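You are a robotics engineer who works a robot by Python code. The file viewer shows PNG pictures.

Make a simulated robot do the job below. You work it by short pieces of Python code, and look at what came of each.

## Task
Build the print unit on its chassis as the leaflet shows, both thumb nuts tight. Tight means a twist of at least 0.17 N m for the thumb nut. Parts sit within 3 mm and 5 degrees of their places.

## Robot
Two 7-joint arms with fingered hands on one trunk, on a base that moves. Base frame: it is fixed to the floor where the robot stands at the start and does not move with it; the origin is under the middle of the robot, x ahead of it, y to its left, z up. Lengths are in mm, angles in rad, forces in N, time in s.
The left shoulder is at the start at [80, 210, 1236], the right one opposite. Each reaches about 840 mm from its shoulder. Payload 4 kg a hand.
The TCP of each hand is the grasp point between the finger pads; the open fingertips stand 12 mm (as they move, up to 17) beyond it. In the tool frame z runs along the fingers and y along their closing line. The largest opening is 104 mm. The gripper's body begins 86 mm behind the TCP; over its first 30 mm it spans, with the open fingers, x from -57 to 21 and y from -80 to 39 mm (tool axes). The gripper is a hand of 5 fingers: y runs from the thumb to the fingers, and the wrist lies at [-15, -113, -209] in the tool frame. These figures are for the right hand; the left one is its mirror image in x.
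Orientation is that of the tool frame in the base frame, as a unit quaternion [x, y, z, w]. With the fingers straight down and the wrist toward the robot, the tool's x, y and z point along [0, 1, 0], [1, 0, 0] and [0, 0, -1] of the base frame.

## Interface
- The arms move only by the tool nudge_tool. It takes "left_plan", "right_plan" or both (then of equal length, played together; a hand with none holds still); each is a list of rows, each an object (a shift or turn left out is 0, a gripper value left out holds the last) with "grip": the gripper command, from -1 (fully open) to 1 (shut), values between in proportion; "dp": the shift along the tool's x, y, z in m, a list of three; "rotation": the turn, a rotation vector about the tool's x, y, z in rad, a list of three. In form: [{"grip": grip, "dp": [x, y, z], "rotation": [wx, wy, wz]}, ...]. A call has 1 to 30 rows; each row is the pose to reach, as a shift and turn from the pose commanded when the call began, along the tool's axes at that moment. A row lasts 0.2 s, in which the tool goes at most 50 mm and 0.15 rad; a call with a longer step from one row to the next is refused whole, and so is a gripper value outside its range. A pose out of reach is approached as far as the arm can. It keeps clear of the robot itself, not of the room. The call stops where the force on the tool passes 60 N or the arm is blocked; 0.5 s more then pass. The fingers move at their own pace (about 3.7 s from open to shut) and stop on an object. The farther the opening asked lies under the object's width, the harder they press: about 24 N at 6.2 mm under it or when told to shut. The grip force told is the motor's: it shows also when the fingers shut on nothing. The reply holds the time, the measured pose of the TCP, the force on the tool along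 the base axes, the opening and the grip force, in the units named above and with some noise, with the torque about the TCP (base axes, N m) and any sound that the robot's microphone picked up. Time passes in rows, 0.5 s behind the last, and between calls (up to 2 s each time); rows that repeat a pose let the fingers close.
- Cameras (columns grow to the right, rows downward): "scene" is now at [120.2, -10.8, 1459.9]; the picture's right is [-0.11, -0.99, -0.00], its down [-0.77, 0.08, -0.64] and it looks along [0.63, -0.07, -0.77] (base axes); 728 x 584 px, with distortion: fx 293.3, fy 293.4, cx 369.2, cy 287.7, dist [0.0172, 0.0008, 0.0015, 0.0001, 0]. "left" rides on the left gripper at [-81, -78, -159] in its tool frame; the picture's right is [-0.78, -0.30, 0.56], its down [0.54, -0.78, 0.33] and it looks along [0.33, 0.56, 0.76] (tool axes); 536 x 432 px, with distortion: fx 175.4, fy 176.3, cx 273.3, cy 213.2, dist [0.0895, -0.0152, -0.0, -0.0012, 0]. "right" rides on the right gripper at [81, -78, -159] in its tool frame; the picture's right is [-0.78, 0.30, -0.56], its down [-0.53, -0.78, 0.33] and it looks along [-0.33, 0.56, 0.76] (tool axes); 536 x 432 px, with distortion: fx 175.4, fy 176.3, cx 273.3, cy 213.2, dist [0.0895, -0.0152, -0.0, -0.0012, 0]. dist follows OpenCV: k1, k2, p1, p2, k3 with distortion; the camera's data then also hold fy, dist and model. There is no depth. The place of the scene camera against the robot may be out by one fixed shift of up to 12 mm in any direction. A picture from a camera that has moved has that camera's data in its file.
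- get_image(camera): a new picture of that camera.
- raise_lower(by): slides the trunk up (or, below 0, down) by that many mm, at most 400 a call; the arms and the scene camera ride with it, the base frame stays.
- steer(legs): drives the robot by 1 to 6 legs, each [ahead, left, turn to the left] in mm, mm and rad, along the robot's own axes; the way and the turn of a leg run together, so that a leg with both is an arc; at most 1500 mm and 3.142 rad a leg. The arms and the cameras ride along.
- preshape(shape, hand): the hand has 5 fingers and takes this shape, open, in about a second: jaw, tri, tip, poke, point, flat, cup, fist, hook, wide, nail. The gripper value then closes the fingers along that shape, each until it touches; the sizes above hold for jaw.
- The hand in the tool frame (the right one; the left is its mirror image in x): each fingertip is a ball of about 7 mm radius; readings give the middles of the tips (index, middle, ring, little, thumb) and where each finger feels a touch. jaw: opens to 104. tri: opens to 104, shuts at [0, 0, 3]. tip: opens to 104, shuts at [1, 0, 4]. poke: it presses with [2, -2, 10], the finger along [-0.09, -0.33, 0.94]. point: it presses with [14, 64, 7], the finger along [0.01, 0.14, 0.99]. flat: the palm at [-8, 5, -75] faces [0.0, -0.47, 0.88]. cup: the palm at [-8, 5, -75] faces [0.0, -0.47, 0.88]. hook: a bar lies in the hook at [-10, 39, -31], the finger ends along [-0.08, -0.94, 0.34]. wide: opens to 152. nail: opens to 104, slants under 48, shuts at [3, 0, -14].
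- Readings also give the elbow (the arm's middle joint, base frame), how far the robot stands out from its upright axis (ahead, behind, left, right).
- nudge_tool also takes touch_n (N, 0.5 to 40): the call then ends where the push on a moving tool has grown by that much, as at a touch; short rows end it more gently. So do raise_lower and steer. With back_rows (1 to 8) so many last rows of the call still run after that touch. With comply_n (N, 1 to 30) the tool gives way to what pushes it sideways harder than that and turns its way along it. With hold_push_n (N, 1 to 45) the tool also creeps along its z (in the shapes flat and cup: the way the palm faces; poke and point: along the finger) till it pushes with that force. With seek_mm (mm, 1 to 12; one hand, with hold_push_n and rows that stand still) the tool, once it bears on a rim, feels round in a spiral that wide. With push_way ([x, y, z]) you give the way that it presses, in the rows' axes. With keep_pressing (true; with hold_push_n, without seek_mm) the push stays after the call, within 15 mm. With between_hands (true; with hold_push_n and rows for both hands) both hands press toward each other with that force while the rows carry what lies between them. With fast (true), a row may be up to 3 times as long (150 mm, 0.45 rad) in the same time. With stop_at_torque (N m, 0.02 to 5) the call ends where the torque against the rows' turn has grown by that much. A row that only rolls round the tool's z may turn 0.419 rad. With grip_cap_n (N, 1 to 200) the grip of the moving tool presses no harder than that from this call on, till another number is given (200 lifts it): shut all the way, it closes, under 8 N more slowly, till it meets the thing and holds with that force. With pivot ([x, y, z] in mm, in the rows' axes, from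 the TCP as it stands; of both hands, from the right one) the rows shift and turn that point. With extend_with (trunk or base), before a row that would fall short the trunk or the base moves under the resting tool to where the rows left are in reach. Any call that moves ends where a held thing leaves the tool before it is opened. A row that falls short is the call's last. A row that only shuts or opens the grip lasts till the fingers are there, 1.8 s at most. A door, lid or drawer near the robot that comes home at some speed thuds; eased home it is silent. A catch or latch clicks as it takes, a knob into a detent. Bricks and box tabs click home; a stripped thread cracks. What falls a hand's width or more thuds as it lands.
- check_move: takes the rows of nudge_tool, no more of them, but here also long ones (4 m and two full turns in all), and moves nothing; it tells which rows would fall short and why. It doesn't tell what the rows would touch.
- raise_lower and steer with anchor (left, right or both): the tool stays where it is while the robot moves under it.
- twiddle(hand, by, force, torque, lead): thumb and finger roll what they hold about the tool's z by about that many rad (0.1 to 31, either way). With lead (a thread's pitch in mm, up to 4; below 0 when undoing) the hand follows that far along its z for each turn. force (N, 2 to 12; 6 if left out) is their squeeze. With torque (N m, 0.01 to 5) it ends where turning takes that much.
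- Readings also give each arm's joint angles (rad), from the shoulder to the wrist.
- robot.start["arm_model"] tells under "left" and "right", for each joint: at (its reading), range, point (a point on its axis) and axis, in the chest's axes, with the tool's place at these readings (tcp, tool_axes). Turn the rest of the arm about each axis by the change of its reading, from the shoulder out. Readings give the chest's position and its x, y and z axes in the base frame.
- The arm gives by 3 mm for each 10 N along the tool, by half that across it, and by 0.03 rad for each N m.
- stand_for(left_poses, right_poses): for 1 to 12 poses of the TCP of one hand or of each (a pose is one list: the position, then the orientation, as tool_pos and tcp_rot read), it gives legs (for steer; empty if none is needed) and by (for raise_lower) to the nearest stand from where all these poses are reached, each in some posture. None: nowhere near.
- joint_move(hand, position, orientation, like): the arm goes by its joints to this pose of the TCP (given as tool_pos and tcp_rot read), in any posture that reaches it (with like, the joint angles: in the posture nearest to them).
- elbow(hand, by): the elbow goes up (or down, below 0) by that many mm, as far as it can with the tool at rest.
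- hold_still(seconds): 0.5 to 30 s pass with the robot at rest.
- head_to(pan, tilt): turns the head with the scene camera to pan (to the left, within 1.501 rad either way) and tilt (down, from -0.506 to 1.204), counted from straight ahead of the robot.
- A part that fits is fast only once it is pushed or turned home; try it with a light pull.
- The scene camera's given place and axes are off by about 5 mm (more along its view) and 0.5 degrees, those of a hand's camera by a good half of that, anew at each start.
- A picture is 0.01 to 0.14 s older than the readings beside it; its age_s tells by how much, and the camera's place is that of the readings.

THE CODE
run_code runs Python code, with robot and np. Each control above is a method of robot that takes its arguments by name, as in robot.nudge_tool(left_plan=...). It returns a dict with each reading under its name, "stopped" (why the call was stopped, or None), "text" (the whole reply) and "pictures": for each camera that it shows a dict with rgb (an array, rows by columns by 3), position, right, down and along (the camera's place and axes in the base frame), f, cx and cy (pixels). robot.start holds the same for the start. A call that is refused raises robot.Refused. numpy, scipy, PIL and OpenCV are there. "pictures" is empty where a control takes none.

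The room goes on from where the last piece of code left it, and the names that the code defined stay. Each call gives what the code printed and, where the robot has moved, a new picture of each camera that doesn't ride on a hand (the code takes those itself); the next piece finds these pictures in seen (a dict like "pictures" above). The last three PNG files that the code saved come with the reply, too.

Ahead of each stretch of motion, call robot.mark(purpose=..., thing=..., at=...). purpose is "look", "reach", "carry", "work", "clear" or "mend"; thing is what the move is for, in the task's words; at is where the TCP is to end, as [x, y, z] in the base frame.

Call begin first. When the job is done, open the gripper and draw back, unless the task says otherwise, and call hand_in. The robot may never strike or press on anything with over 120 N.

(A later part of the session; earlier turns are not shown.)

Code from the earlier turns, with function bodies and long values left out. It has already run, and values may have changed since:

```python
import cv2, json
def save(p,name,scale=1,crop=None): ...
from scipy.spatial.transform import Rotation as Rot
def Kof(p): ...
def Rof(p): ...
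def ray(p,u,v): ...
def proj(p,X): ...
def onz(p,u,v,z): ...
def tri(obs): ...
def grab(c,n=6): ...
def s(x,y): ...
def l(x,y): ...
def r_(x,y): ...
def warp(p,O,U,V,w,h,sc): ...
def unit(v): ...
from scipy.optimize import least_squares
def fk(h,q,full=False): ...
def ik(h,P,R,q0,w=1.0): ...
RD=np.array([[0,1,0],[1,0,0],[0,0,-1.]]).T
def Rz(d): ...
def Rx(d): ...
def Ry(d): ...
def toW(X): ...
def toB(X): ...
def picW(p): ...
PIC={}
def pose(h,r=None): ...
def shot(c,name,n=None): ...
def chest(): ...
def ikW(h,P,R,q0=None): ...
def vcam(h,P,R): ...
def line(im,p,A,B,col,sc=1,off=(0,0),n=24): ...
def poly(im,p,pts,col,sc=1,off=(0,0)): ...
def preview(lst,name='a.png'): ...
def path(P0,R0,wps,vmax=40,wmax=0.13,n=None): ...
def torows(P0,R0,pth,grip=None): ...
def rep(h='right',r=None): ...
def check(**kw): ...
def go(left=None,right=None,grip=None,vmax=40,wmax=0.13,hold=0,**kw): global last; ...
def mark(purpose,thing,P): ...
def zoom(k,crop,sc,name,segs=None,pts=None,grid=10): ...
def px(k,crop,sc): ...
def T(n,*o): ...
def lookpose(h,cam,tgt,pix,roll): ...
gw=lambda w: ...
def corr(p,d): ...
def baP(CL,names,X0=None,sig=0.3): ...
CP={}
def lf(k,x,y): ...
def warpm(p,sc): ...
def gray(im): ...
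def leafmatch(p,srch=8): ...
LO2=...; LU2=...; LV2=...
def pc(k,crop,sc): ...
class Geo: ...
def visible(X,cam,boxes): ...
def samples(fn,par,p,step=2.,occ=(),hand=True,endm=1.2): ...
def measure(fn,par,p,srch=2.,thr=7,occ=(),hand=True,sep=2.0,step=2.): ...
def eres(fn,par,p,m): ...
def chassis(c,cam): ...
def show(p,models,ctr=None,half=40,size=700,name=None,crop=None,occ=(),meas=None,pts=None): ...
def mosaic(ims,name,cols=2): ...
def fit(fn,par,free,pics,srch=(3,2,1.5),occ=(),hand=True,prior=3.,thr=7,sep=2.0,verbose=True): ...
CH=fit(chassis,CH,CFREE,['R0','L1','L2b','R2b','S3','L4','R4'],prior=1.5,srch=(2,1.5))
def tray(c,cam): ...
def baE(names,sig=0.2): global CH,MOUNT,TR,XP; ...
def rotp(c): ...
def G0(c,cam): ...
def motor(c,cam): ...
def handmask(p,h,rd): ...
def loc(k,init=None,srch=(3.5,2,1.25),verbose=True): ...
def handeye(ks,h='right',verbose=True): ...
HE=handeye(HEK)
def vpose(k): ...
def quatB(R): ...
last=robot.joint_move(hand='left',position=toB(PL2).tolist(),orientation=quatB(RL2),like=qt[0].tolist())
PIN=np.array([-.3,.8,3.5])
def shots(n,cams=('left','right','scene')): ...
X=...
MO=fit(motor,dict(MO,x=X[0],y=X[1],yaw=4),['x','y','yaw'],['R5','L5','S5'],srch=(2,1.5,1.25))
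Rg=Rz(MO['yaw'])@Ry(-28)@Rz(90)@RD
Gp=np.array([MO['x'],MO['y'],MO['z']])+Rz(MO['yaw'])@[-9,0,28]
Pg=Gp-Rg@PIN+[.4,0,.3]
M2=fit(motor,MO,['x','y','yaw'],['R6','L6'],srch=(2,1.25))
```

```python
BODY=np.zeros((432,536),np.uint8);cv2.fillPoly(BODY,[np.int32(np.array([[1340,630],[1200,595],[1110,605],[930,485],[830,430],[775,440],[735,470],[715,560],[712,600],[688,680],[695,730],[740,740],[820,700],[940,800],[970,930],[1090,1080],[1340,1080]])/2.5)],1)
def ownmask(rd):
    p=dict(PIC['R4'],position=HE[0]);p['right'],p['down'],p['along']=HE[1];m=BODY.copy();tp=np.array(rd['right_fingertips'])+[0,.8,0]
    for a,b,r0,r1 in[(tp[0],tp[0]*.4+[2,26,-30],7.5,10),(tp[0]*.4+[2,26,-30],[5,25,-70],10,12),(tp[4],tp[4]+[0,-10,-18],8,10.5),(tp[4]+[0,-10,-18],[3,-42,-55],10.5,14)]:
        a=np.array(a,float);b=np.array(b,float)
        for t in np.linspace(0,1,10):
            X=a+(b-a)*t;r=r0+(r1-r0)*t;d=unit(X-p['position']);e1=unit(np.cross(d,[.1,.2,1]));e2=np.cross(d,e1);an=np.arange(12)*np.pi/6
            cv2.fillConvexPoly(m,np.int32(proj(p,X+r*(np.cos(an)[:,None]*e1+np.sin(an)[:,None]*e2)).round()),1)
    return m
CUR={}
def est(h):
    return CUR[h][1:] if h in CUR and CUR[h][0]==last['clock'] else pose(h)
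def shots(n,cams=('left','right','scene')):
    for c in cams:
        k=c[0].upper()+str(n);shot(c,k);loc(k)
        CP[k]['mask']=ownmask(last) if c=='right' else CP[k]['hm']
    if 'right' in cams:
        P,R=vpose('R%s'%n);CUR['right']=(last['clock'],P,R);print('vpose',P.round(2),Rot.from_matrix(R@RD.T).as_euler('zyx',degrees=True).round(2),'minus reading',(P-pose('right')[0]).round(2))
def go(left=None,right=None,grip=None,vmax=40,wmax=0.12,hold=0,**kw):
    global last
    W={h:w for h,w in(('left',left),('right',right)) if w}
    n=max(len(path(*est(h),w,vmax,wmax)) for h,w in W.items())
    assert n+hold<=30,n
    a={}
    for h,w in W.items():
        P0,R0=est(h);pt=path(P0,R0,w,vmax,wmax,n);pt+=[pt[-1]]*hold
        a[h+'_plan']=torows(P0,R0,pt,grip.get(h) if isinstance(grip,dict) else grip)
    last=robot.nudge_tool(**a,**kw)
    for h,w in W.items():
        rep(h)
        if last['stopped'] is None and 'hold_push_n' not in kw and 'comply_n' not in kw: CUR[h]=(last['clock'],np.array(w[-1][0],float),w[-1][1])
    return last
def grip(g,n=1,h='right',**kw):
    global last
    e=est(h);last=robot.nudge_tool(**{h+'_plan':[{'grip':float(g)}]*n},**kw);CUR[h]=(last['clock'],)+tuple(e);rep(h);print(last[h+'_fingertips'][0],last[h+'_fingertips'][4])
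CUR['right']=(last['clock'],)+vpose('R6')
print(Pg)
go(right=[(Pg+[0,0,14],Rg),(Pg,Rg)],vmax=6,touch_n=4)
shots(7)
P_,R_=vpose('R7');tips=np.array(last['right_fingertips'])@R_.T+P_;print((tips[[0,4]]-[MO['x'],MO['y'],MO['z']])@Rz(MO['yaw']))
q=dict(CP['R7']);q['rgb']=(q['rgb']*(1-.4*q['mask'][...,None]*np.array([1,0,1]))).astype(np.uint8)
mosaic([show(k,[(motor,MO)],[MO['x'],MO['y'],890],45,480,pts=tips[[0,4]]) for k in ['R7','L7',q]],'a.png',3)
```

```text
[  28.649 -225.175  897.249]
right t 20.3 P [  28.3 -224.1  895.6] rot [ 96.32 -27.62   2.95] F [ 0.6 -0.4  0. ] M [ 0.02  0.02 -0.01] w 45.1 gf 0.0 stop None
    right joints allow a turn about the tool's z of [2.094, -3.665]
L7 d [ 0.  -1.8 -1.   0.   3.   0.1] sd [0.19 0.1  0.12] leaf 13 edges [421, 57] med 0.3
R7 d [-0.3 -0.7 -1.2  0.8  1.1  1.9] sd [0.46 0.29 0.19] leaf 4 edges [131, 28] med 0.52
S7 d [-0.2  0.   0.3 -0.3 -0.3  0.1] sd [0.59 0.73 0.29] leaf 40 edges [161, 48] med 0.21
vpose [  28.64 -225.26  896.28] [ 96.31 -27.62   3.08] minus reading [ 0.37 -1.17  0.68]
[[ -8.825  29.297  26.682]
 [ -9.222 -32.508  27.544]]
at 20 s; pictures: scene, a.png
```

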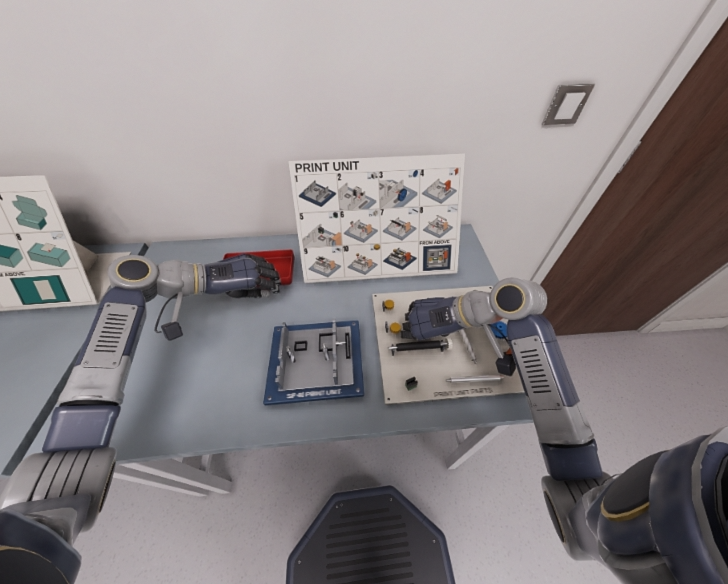

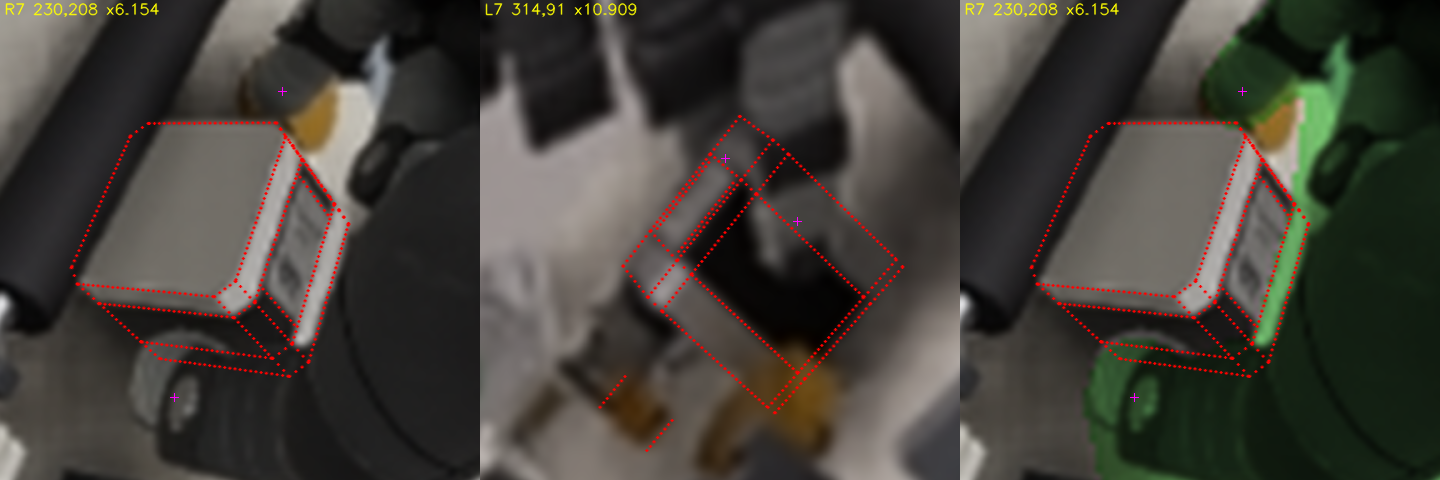

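```python
grip(1,2)
shots(8)
M2=fit(motor,dict(MO,pitch=0,roll=0),['x','y','yaw','roll'],['R8'],srch=(2,1.25))
P_,R_=vpose('R8');tips=np.array(last['right_fingertips'])@R_.T+P_;print((tips[[0,4]]-[M2['x'],M2['y'],M2['z']])@rotp(M2))
mosaic([show(k,[(motor,M2)],[MO['x'],MO['y'],890],45,600,pts=tips[[0,4]]) for k in ['R8','L8']],'a.png',2)
```

```text
right t 22.0 P [  28.6 -224.5  895.9] rot [ 96.32 -27.62   2.95] F [ 1.2 -1.3  0.7] M [-0.02 -0.02  0.  ] w 26.0 gf 24.1 stop None
    right_mean force [0.21, -0.09, 0.57]
    right_touch [[0.0, 16.3, 4.5], None, None, None, [2.4, -18.4, 3.0]]
    right joints allow a turn about the tool's z of [2.094, -3.665]
[-0.4, 18.6, 4.1] [2.4, -24.1, 2.7]
L8 d [-0.1 -1.8 -0.8  0.1  2.9  0.5] sd [0.19 0.1  0.11] leaf 12 edges [426, 57] med 0.32
R8 d [-0.9 -0.6 -0.4  1.   1.1  3.3] sd [0.48 0.29 0.19] leaf 4 edges [134, 26] med 0.51
S8 d [-0.2  0.1  0.5 -0.3 -0.2  0.1] sd [0.59 0.72 0.29] leaf 40 edges [161, 48] med 0.18
vpose [  29.19 -225.47  895.59] [ 96.22 -27.59   3.09] minus reading [ 0.56 -0.98 -0.31]
x=39.35(0.17) y=-223.31(0.32) yaw=5.95(0.86) roll=0.47(0.67)
[('R8', 46, 0.14)]
[[ -7.925  17.703  26.064]
 [-11.38  -24.972  26.199]]
at 22 s; pictures: scene, a.png
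```

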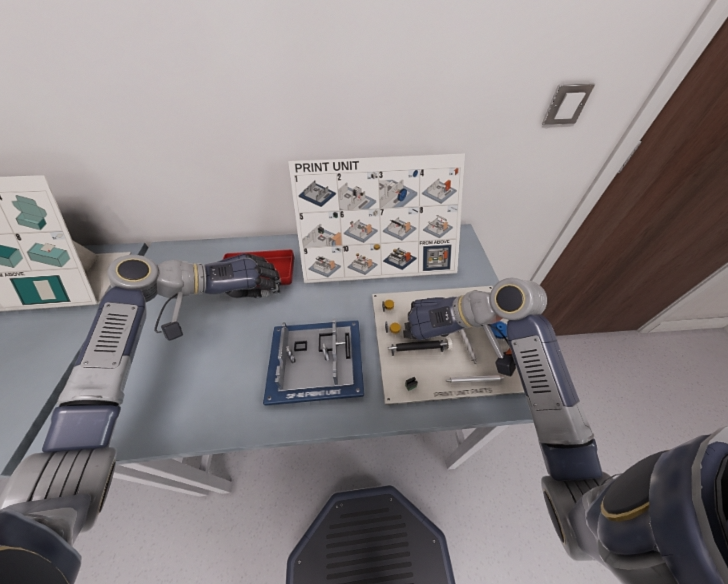

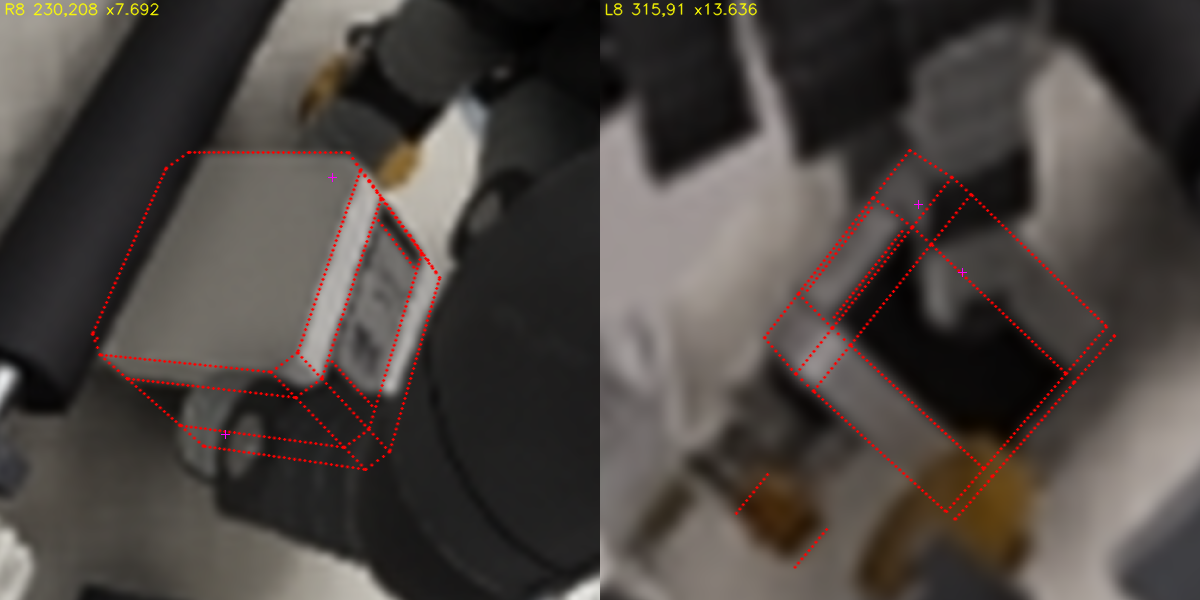

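```python
HE=(HE[0]+[0,-1.8,0],HE[1]);CUR['right']=(last['clock'],)+vpose('R8')
def CW(x,y,z): return Rz(CH['yaw'])@np.array([x,y,z],float)+[CH['x'],CH['y'],0]
def WC(X): return (np.array(X,float)-[CH['x'],CH['y'],0])@Rz(CH['yaw'])
def xyz(c): return np.array([c['x'],c['y'],c['z']])
def held(c,k):
    P,R=vpose(k);return R.T@(xyz(c)-P),R.T@rotp(c)
def toolfor(H,X,Ro):
    R=Ro@H[1].T;return np.array(X,float)-R@H[0],R
def setpose(c,X,Ro):
    a=Rot.from_matrix(Ro).as_euler('ZYX',degrees=True);return dict(c,x=X[0],y=X[1],z=X[2],yaw=a[0],pitch=a[1],roll=a[2])
def pred(c,H,k):
    P,R=vpose(k);return setpose(c,P+R@H[0],R@H[1])
HD=held(dict(M2,roll=0,yaw=5.6),'R8')
Ro=Rz(CH['yaw']-90);Xm=CW(30.2,-22.7,874.7)
P0,R0_=est('right')
w=[(P0+[0,0,20],R0_),toolfor(HD,[38,-215,930],Rz(0)),toolfor(HD,Xm+[2,-50,78],Rz(-80)),toolfor(HD,Xm+[0,0,70],Ro),toolfor(HD,Xm+[0,0,52],Ro)]
check(right=w);print(ikW('right',*w[-1]))
```

```text
every row is in reach
right fingertips at the last pose, as now bent (base frame): [[722.0, 92.0, 954.0], [709.0, 118.0, 1010.0], [701.0, 110.0, 1023.0], [697.0, 103.0, 1034.0], [683.0, 109.0, 953.0]]
(array([ 1.628, -1.019, -2.028,  1.3  , -1.556, -1.35 ,  0.281]), np.float64(0.03), np.float64(0.13), 'elbow', array([-352.,  -31., 1069.]), 'wrist', array([ -83.,   77., 1148.]))
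at 22 s; pictures: scene
```

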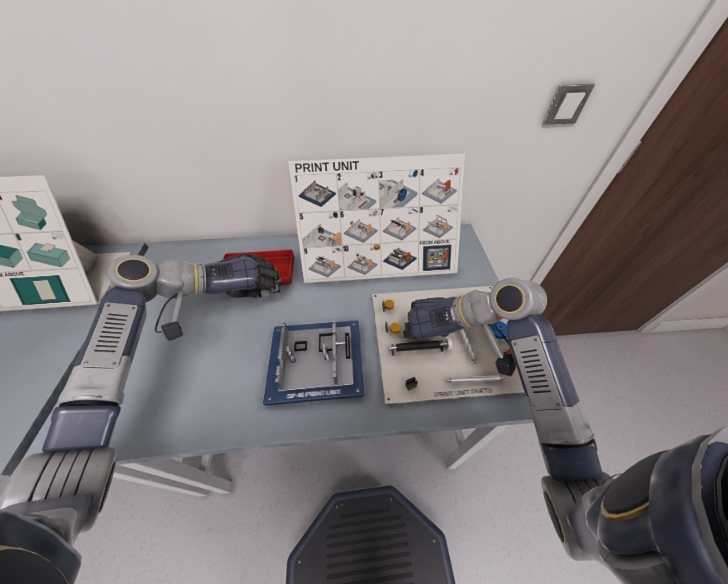

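```python
check(right=w+[toolfor(HD,Xm,Ro)])
mark('carry','motor',toolfor(HD,Xm,Ro)[0])
go(right=w,vmax=22,wmax=0.1);print(last['right_joint angles'],toW(last['right_elbow']),w[-1][0])
shots(9)
M2=pred(MO,HD,'R9');print({k:round(M2[k],2) for k in['x','y','z','yaw','pitch','roll']})
mosaic([show(k,[(motor,M2)],xyz(M2),60,700) for k in ['R9','L9']],'a.png',2)
save(PIC['L9'],'l.png',2);save(PIC['R9'],'r.png',2)
```

```text
every row is in reach
right fingertips at the last pose, as now bent (base frame): [[722.0, 92.0, 902.0], [709.0, 118.0, 958.0], [701.0, 110.0, 971.0], [697.0, 103.0, 982.0], [683.0, 109.0, 901.0]]
right t 26.9 P [ 30.5  -9.6 957.3] rot [ -0.49  -0.04 -27.99] F [-0.2 -0.7 -2.5] M [ 0.03 -0.01 -0.02] w 25.3 gf 24.1 stop None
    right_touch [[-0.1, 16.8, 4.5], None, None, None, [-1.7, -17.9, 3.1]]
    right joints allow a turn about the tool's z of [1.047, -2.618]
[-0.607, 0.782, -0.541, 1.316, -0.468, -1.984, 0.663] [-178.075 -175.903 1010.1  ] [ 30.359  -8.407 956.292]
L9 d [ 0.  -1.9 -0.7 -0.   3.2 -0. ] sd [0.21 0.11 0.12] leaf 13 edges [396, 52] med 0.29
R9 d [-2.2  1.4 -2.1 -0.8  2.6  0.7] sd [0.17 0.1  0.08] leaf 19 edges [455, 41] med 0.35
S9 d [-0.2  0.1  0.2 -0.2 -0.2  0.1] sd [0.74 0.75 0.36] leaf 40 edges [11, 49] med 0.14
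vpose [ 29.83  -7.41 956.08] [ -0.61  -0.24 -28.15] minus reading [-0.67  2.21 -1.22]
{'x': np.float64(29.29), 'y': np.float64(-17.93), 'z': np.float64(926.55), 'yaw': np.float64(-90.34), 'pitch': np.float64(-0.39), 'roll': np.float64(0.3)}
at 27 s; pictures: scene, a.png, l.png, r.png
```

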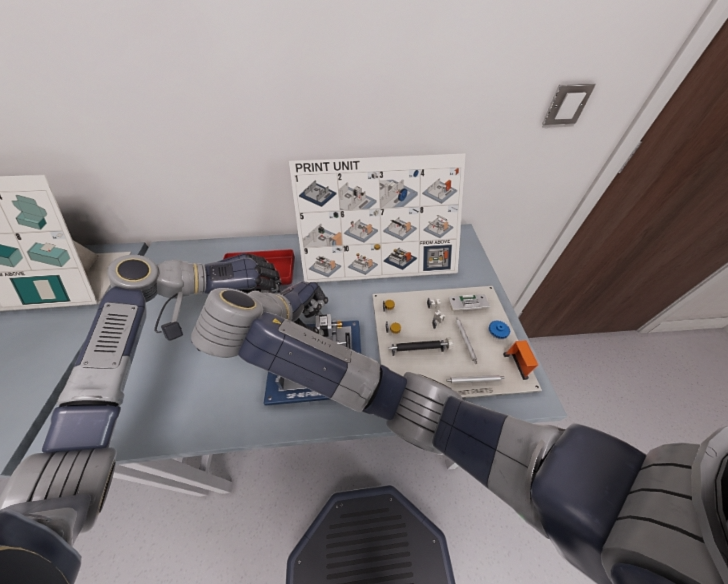

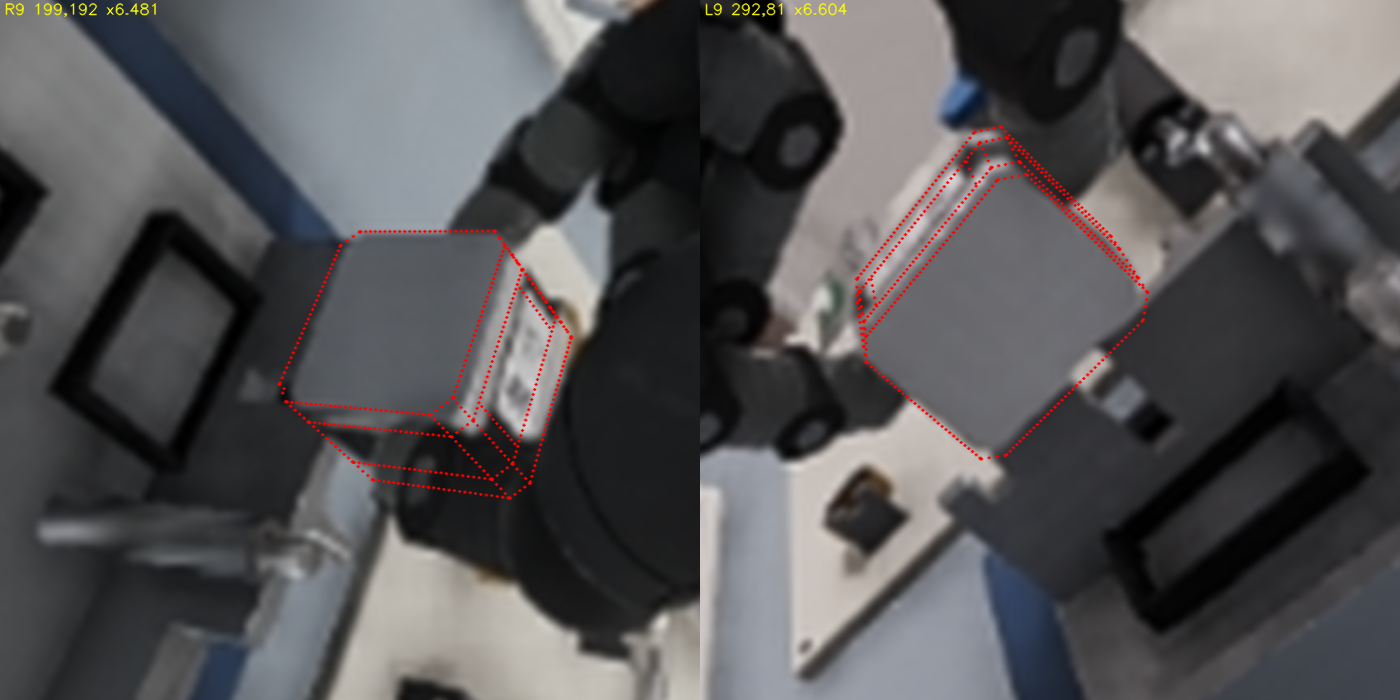

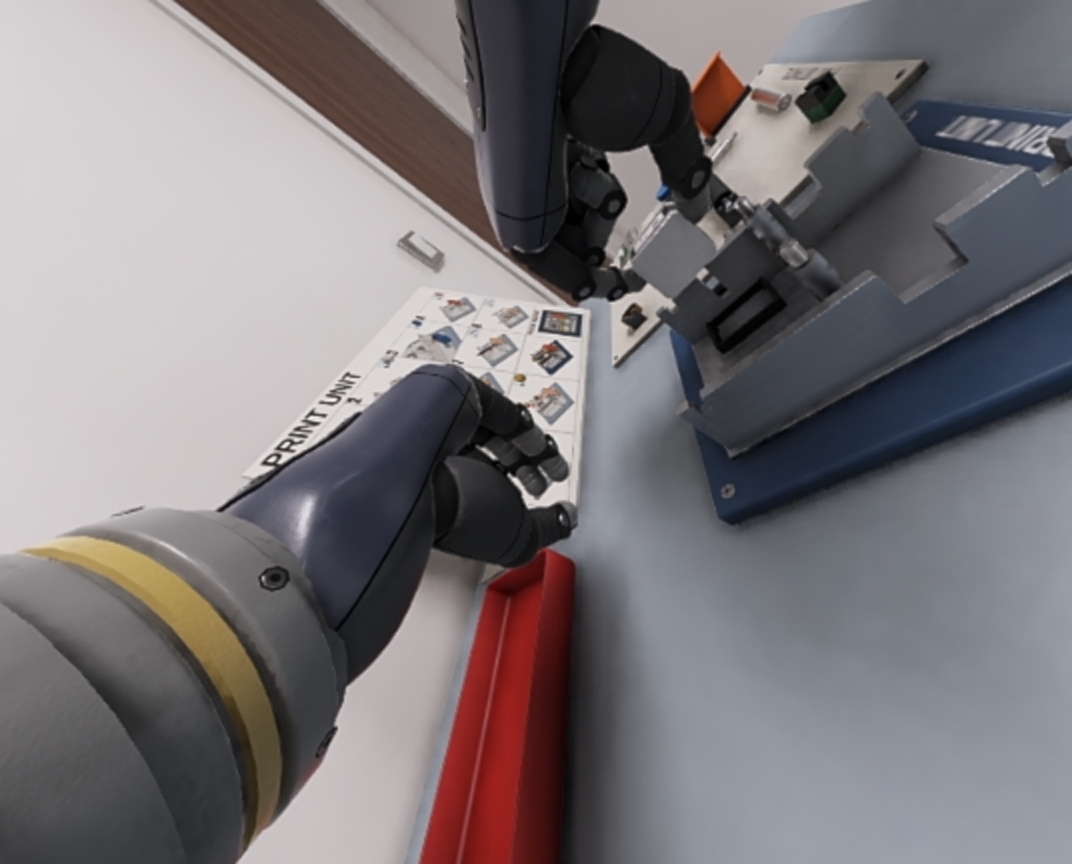

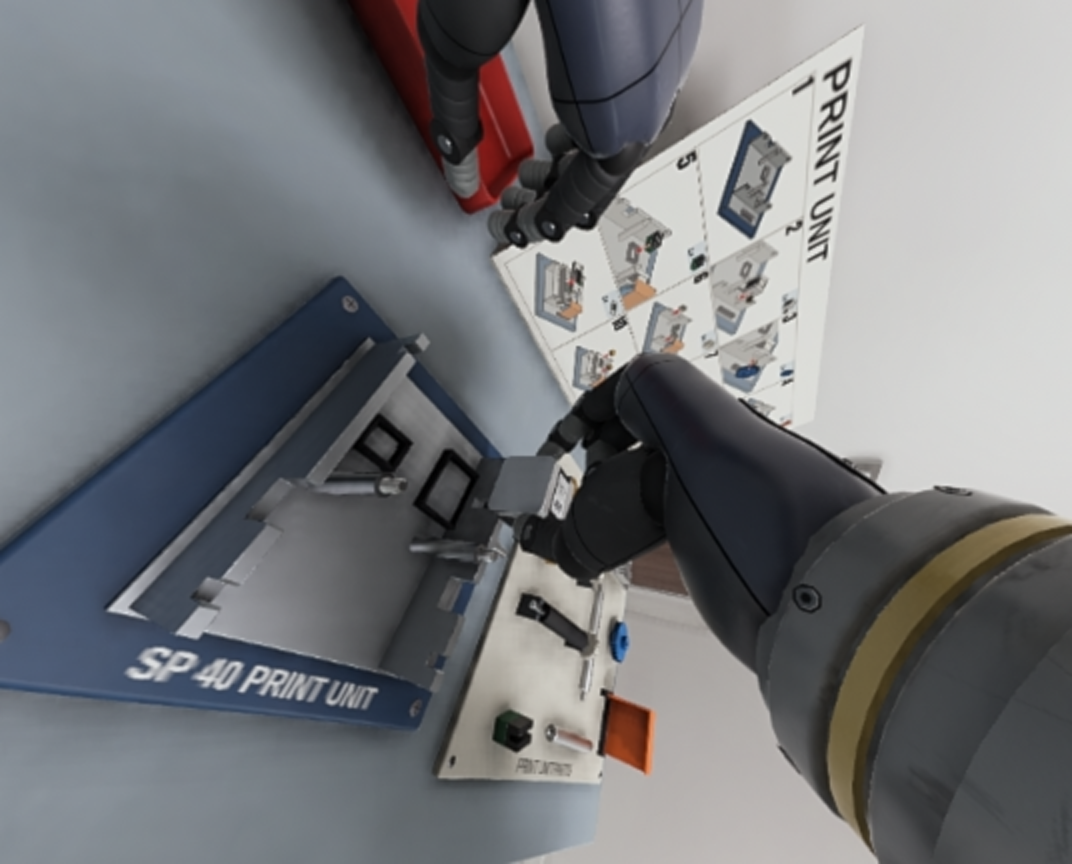

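```python
D6=['x','y','z','yaw','pitch','roll']
def score(fn,c,pics,occ=(),sep=2.):
    s=0
    for k in pics:
        p=CP[k] if isinstance(k,str) else k;m=measure(fn,c,p,1.25,occ=occ,sep=sep)
        if len(m[0]): e=eres(fn,c,p,m)/m[4];s+=(m[4]*np.exp(-.5*(e/.4)**2)).sum()
    return s
def mfit(fn,c,free,pics,sd,n=12,seed=0,**kw):
    rs=np.random.RandomState(seed);out=[]
    for i in range(n):
        c0=dict(c,**{k:c.get(k,0)+(rs.randn()*s if i else 0) for k,s in zip(free,sd)})
        c1=fit(fn,c0,free,pics,verbose=False,**{'srch':(2.5,1.5,1.25),'prior':5,**kw});out.append((score(fn,c1,pics,kw.get('occ',()),kw.get('sep',2.)),c1))
    out.sort(key=lambda t:-t[0])
    for s,c1 in out[:3]: print(round(s,1),[round(float(c1[k]),2) for k in free])
    return fit(fn,out[0][1],free,pics,**{'prior':5,**kw,'srch':(1.25,)})
M2=mfit(motor,M2,D6,['R9','L9'],[1,1,1,4,3,2])
mosaic([show(k,ms,xyz(M2)+[0,0,17],32,700) for ms in([(motor,M2)],[]) for k in ['R9','L9']],'a.png',2)
show('S9',[(motor,M2)],xyz(M2)+[0,-10,17],50,700,name='b.png');
```

```text
84.7 [29.44, -19.94, 929.65, -87.6, -12.54, 1.14]
74.3 [28.85, -20.34, 929.4, -90.33, -12.4, -0.08]
69.6 [29.73, -18.28, 926.73, -88.15, -5.26, 3.17]
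x=29.42(0.14) y=-19.94(0.28) z=929.65(0.16) yaw=-87.59(0.45) pitch=-12.55(0.38) roll=1.03(0.47)
[('R9', 46, 0.18), ('L9', 89, 0.22)]
at 27 s; pictures: a.png, b.png
```

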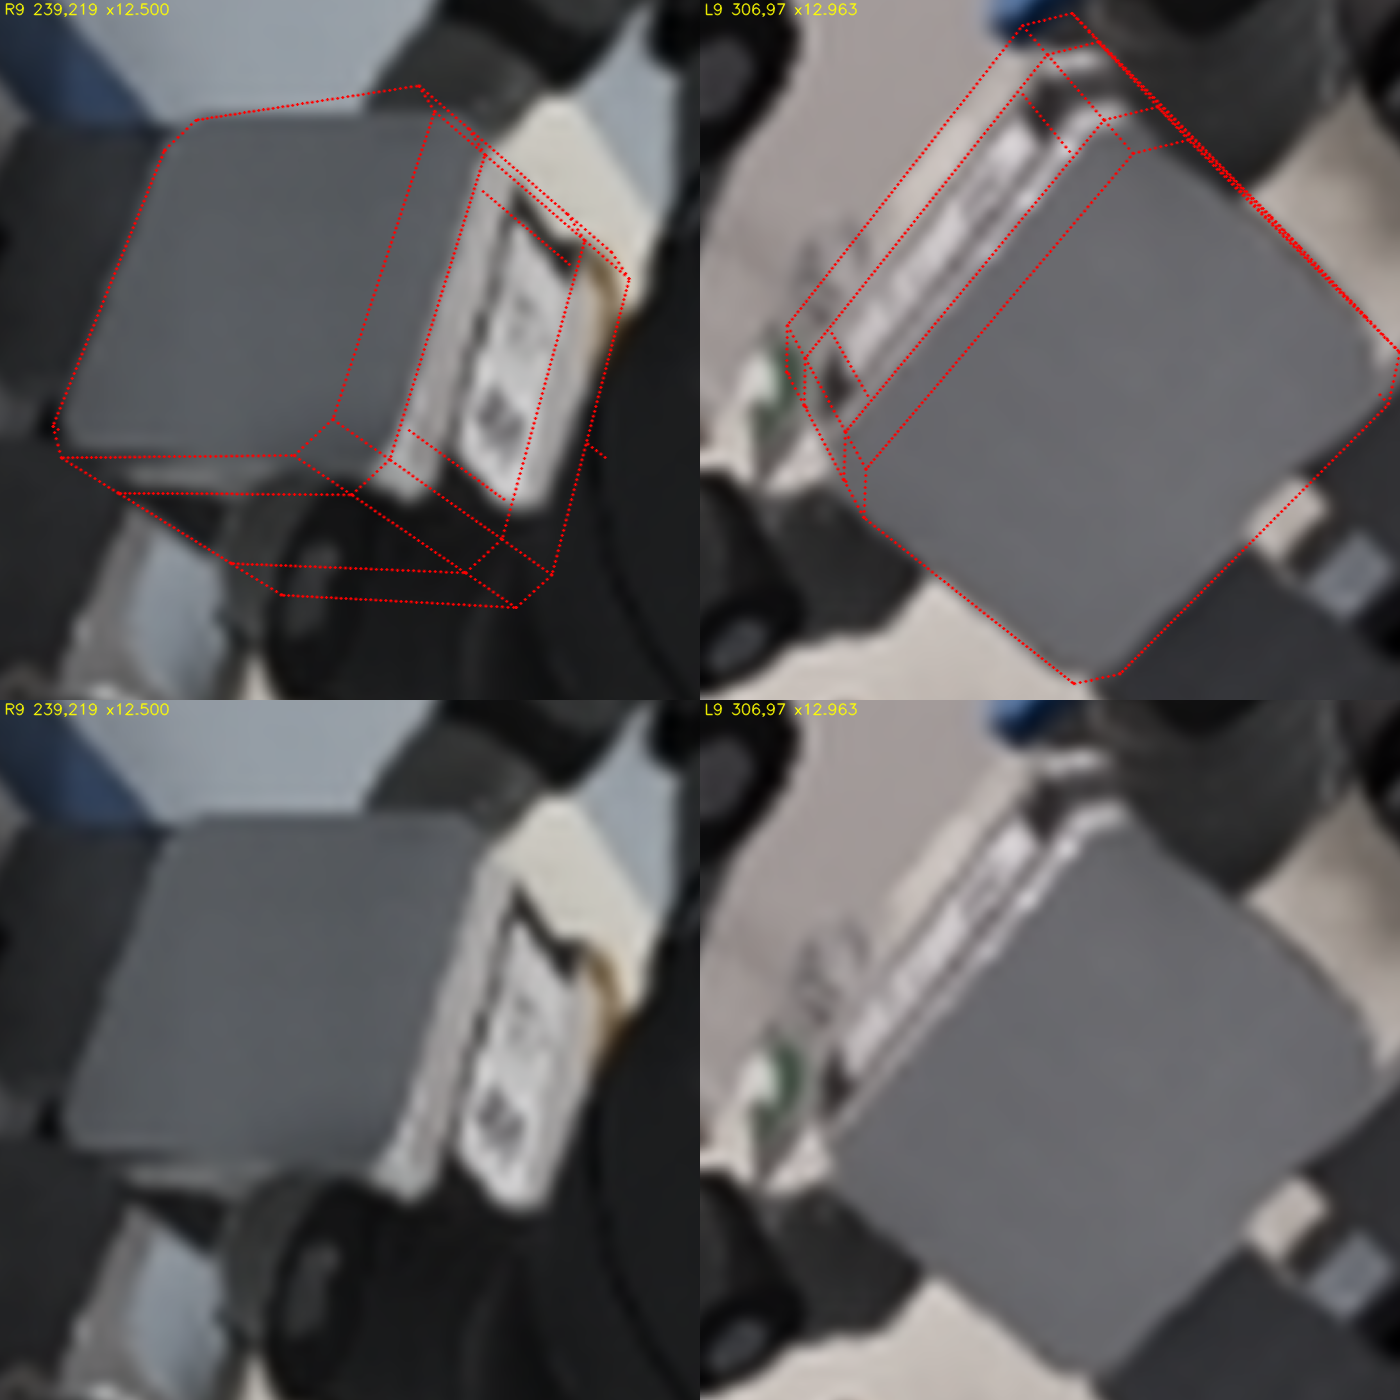

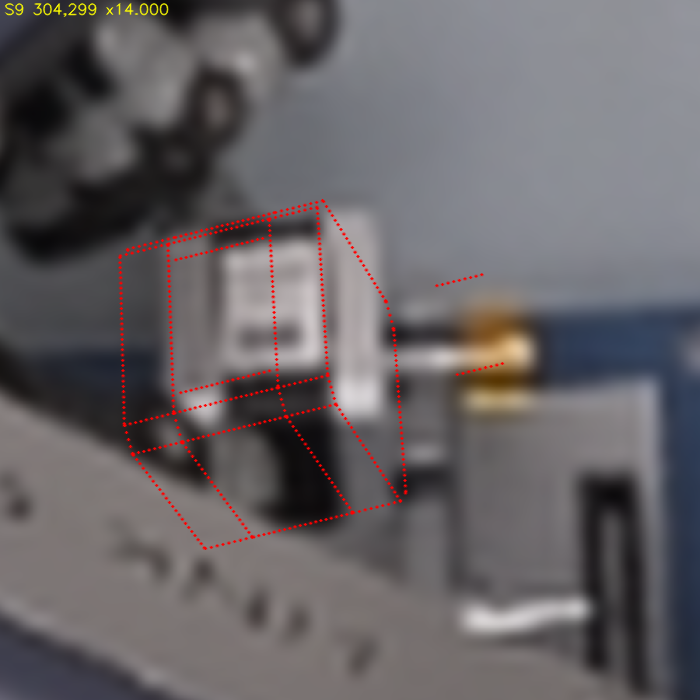

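```python
def pfit(c,free,obs,prior=10.):
    x0=np.array([c.get(k,0) for k in free],float)
    def f(x):
        q=dict(c,**dict(zip(free,x)));R=rotp(q);t=xyz(q)
        return np.concatenate([(proj(o[0],R@np.array(X,float)+t)[0]-o[1:])/.5 for o,X in obs]+[(x-x0)/prior])
    s=least_squares(f,x0,loss='soft_l1');print([(k,round(float(v),2)) for k,v in zip(free,s.x)],(s.fun[:-len(free)]*.5).round(1));return dict(c,**dict(zip(free,s.x)))
a_=pc('R9',(239,219),12.5);b_=pc('L9',(306,97),12.963);c_=pc('S9',(304,299),14)
M2=pfit(pred(MO,HD,'R9'),D6,[(a_(385,455),(-15,-14.5,35.3)),(a_(485,150),(-15,14.5,35.3)),(a_(455,115),(-15,17.4,32.3)),(a_(200,115),(-15,17.4,3)),(a_(75,448),(-15,-17.4,3)),(a_(515,365),(0,0,35.5)),
(b_(395,135),(-15,-14.5,35.3)),(b_(430,112),(-15,-17.4,32.3)),(b_(128,432),(-15,14.5,35.3)),(b_(368,675),(-15,17.4,3)),(b_(665,320),(-15,-17.4,3)),(c_(497,352),(32,0,17.7)),(c_(272,303),(0,0,35.5))])
CP['S9']['mask']=None;CP['L9']['mask']=None
M3=fit(motor,M2,D6,['R9','L9','S9'],srch=(1.25,1,1),sep=1.6)
mosaic([show(k,[(motor,M3)],xyz(M3)+[0,0,17],36,700) for k in ['R9','L9','S9']],'a.png',2)
```

```text
[('x', 29.31), ('y', -18.78), ('z', 927.85), ('yaw', -87.43), ('pitch', 0.36), ('roll', -0.42)] [ 1.  -0.5  0.1 -0.7  0.8 -0.1  0.1  0.  -0.1  0.6  0.2  0.3 -0.3 -1.   1.2 -0.1  0.6  0.7 -0.1  0.3  1.7  1.5  0.3 -0.1 -0.1  0.3]
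x=29.60(0.20) y=-19.07(0.24) z=927.43(0.15) yaw=-88.34(0.48) pitch=0.13(0.40) roll=-0.46(0.42)
[('R9', 62, 0.15), ('L9', 66, 0.25), ('S9', 38, 0.3)]
at 27 s; pictures: a.png
```

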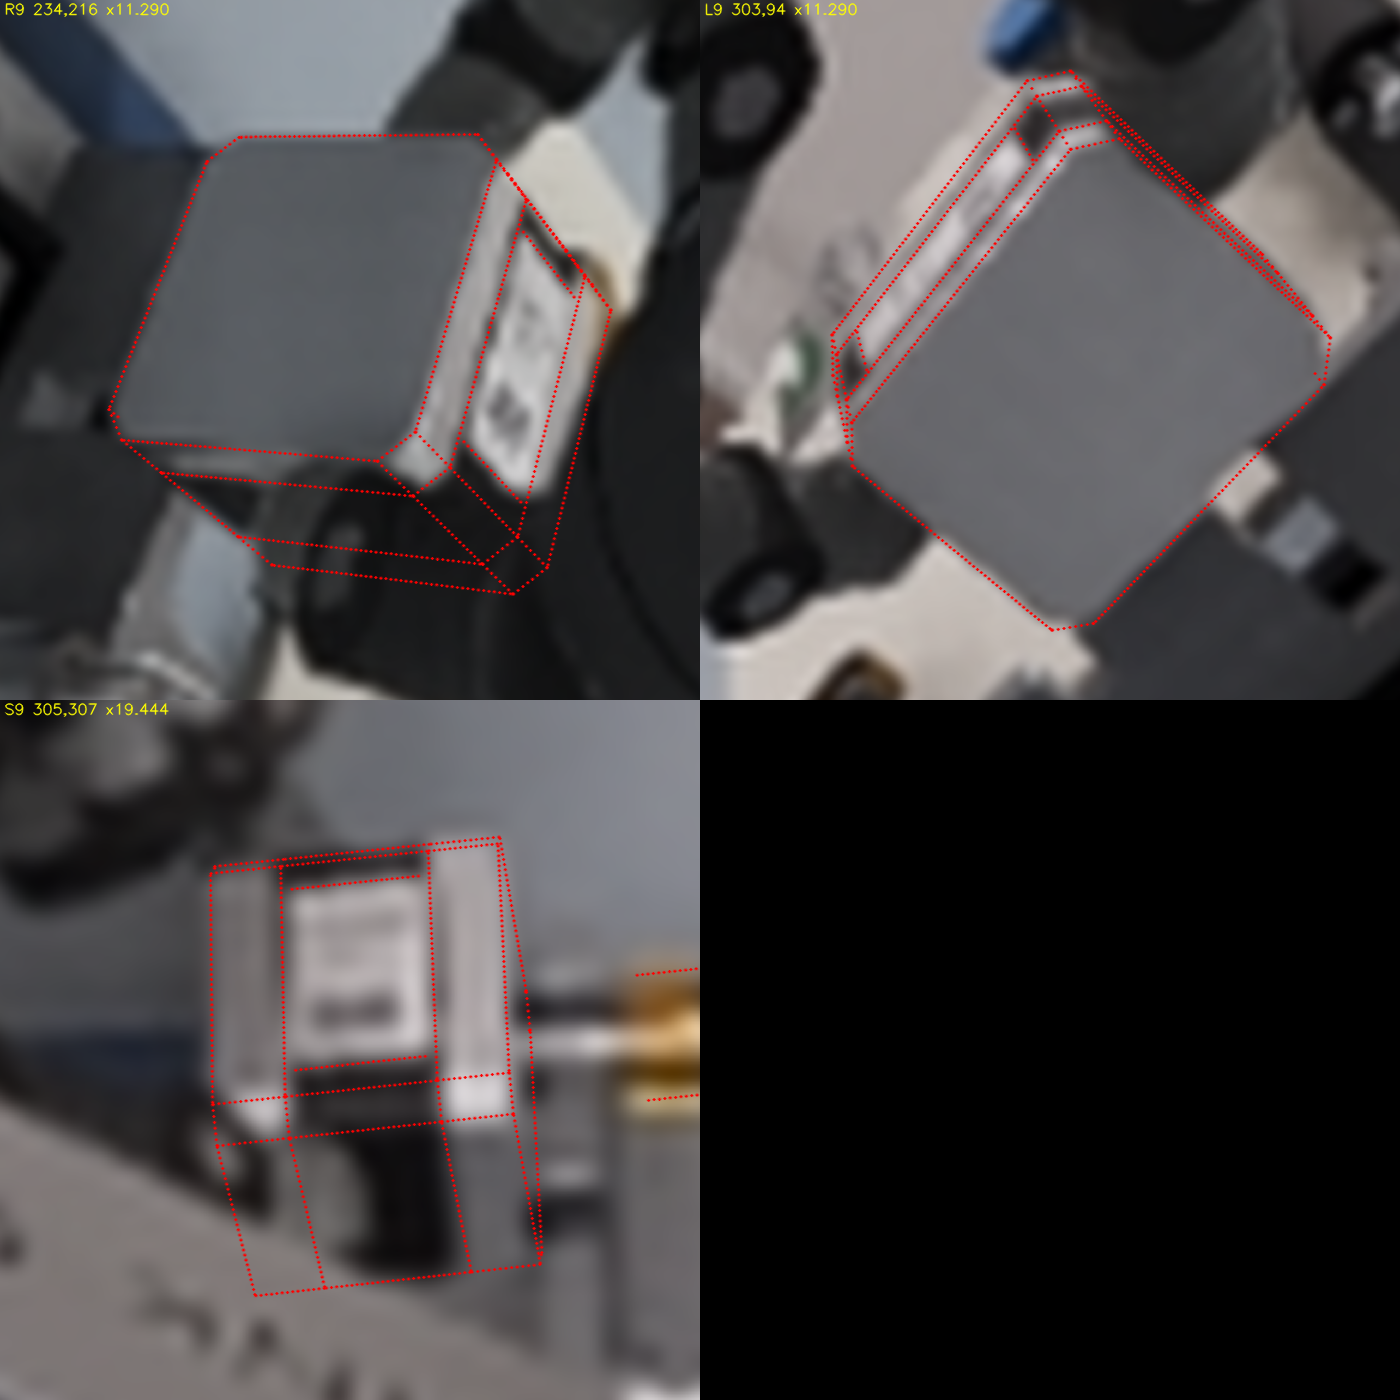

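```python
HD=held(dict(M3,yaw=-88,roll=-.2),'R9')
go(right=[toolfor(HD,Xm+[0,2,44],Ro),toolfor(HD,Xm+[0,1.5,11],Ro)],vmax=5,wmax=.03,touch_n=3,hold=2);print(last['right_joint angles'])
shots(10)
CP['S10']['mask']=None;CP['L10']['mask']=None
M2=pred(MO,HD,'R10');print({k:round(float(M2[k]),2) for k in D6},Xm)
OC=chassis(CH,np.zeros(3)).B
M3=fit(motor,M2,D6,['R10','L10'],srch=(1.25,1,1),sep=1.6,occ=OC,prior=1.)
mosaic([show(k,[(motor,M3)],xyz(M3)+[0,0,17],45,700,occ=OC) for k in ['R10','L10','S10']],'a.png',2)
```

```text
right t 29.6 P [ 29.3  -7.5 914.9] rot [ -3.03   0.83 -28.13] F [ 1.7 -0.9 -1.2] M [-0.03 -0.03  0.04] w 25.3 gf 24.4 stop None
    right_mean force [0.94, -0.72, -0.91]
    right_touch [[1.1, 17.4, 4.0], None, None, None, [0.0, -17.9, 3.2]]
    right joints allow a turn about the tool's z of [1.047, -2.618]
[-0.628, 0.735, -0.534, 1.227, -0.482, -1.916, 0.771]
L10 d [ 0.1 -1.7 -1.   0.2  2.6 -0.3] sd [0.22 0.11 0.12] leaf 13 edges [345, 30] med 0.32
R10 d [-2.4  0.4 -2.4 -0.2  3.6 -0.7] sd [0.11 0.08 0.08] leaf 21 edges [385, 38] med 0.33
S10 d [-0.1  0.3  0.1  0.  -0.4 -0. ] sd [0.72 0.76 0.36] leaf 40 edges [17, 51] med 0.12
vpose [ 29.89  -5.19 914.4 ] [ -3.08   0.7  -28.31] minus reading [ 0.6   2.32 -0.5 ]
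{'x': 29.3, 'y': -16.91, 'z': 885.78, 'yaw': -90.62, 'pitch': -0.04, 'roll': 0.14} [ 29.629 -18.721 874.7  ]
x=29.52(0.34) y=-16.48(0.45) z=885.40(0.24) yaw=-92.85(0.89) pitch=0.16(0.41) roll=0.56(0.56)
[('R10', 51, 0.14), ('L10', 77, 0.23)]
at 30 s; pictures: scene, a.png
```

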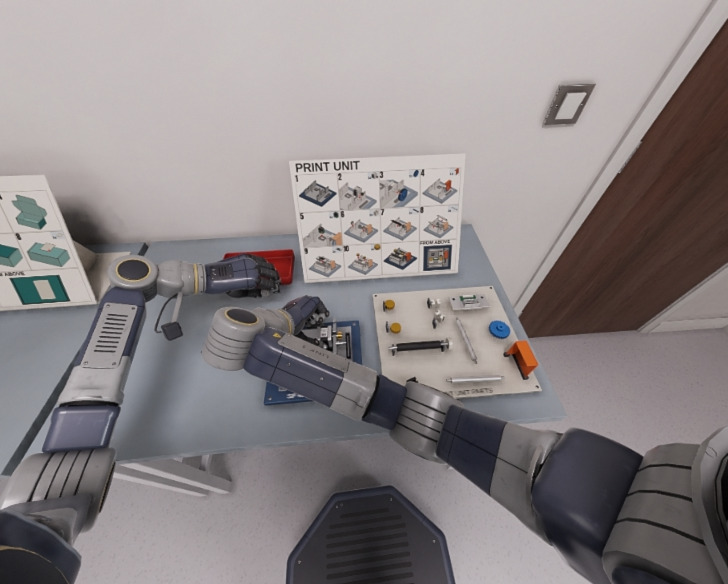

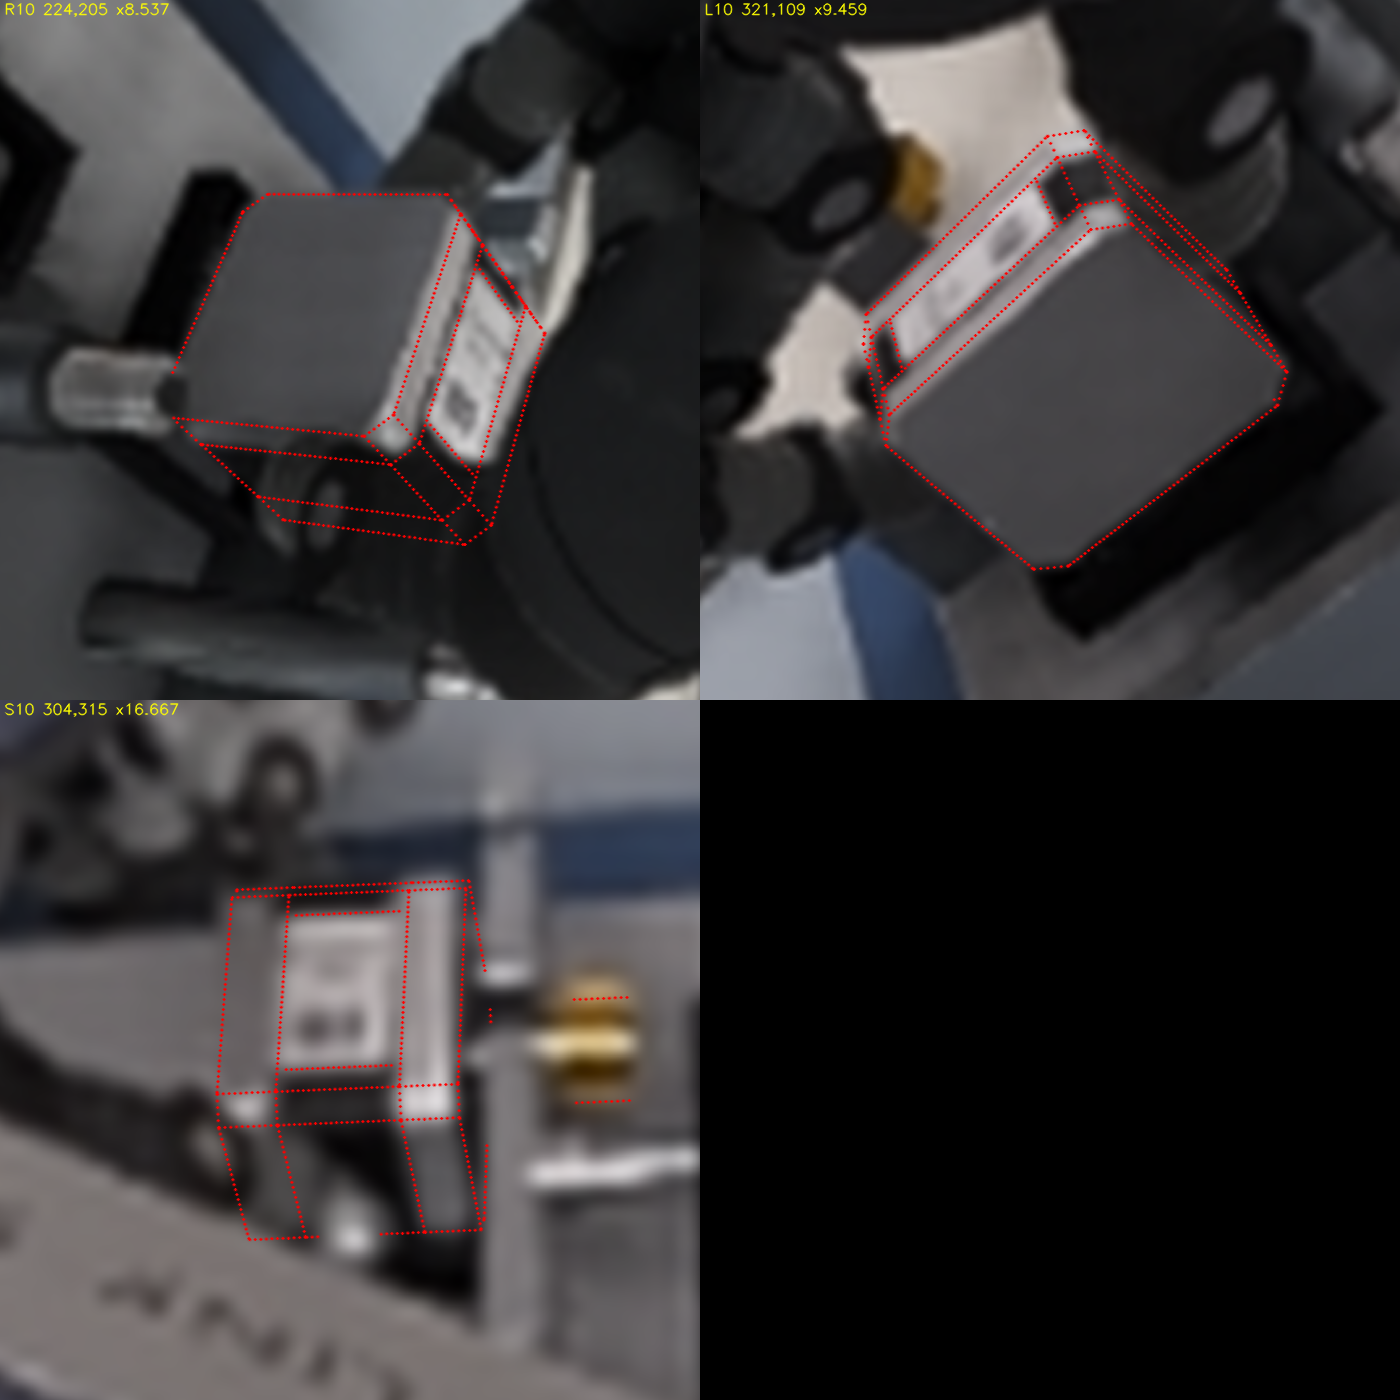

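```python
HD=held(dict(M3,yaw=-91.6,roll=.3,pitch=0.1,y=-16.7,x=29.4),'R10')
go(right=[toolfor(HD,Xm+[0,-.1,9],Ro),toolfor(HD,Xm+[0,-.1,-1.5],Ro)],vmax=1.5,wmax=.02,touch_n=6,hold=2);print(toolfor(HD,Xm,Ro)[0])
shots(11)
CP['S11']['mask']=None;CP['L11']['mask']=None
M2=pred(MO,HD,'R11');print({k:round(float(M2[k]),2) for k in D6},Xm)
M3=fit(motor,M2,D6,['R11','L11','S11'],srch=(1.25,1,1),sep=1.6,occ=OC,prior=1.)
mosaic([show(k,[(motor,M3)],xyz(M3)+[0,0,17],45,480,occ=OC) for k in ['R11','L11','S11']],'a.png',3)
```

```text
right t 31.5 P [ 31.3  -9.4 911.5] rot [ -1.6    0.77 -28.35] F [ 1.1 -1.6  1.9] M [0.04 0.03 0.02] w 25.3 gf 23.8 stop stopped in row 7 (right hand): the force on the tool changed by as much as was asked; the commanded pose now lies on the row's line, as far along as the tool got
    right_touch [[0.9, 16.9, 3.6], None, None, None, [0.2, -18.2, 2.1]]
    right joints allow a turn about the tool's z of [1.047, -2.618]
    stopped in row 7 (right hand) the force on the tool changed by as much as was asked; the commanded pose now lies on the row's line, as far along as the tool got
[ 30.059  -7.159 903.678]
L11 d [ 0.3 -0.6 -0.2 -0.5  0.5  0.4] sd [0.22 0.15 0.13] leaf 12 edges [348, 9] med 0.33
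R11 d [-1.4  0.  -2.3  0.4  4.4 -0.1] sd [0.11 0.08 0.07] leaf 21 edges [398, 39] med 0.34
S11 d [-0.   0.2  0.3 -0.1 -0.4  0. ] sd [0.73 0.76 0.36] leaf 40 edges [17, 52] med 0.14
vpose [ 30.41  -7.35 910.39] [ -1.79   0.72 -28.32] minus reading [-0.88  2.09 -1.11]
{'x': 29.82, 'y': -18.87, 'z': 881.4, 'yaw': -90.48, 'pitch': 0.09, 'roll': -0.33} [ 29.629 -18.721 874.7  ]
x=30.08(0.26) y=-17.02(0.34) z=881.53(0.17) yaw=-91.74(0.65) pitch=1.39(0.44) roll=0.63(0.47)
[('R11', 56, 0.21), ('L11', 78, 0.24), ('S11', 40, 0.3)]
at 32 s; pictures: scene, a.png
```

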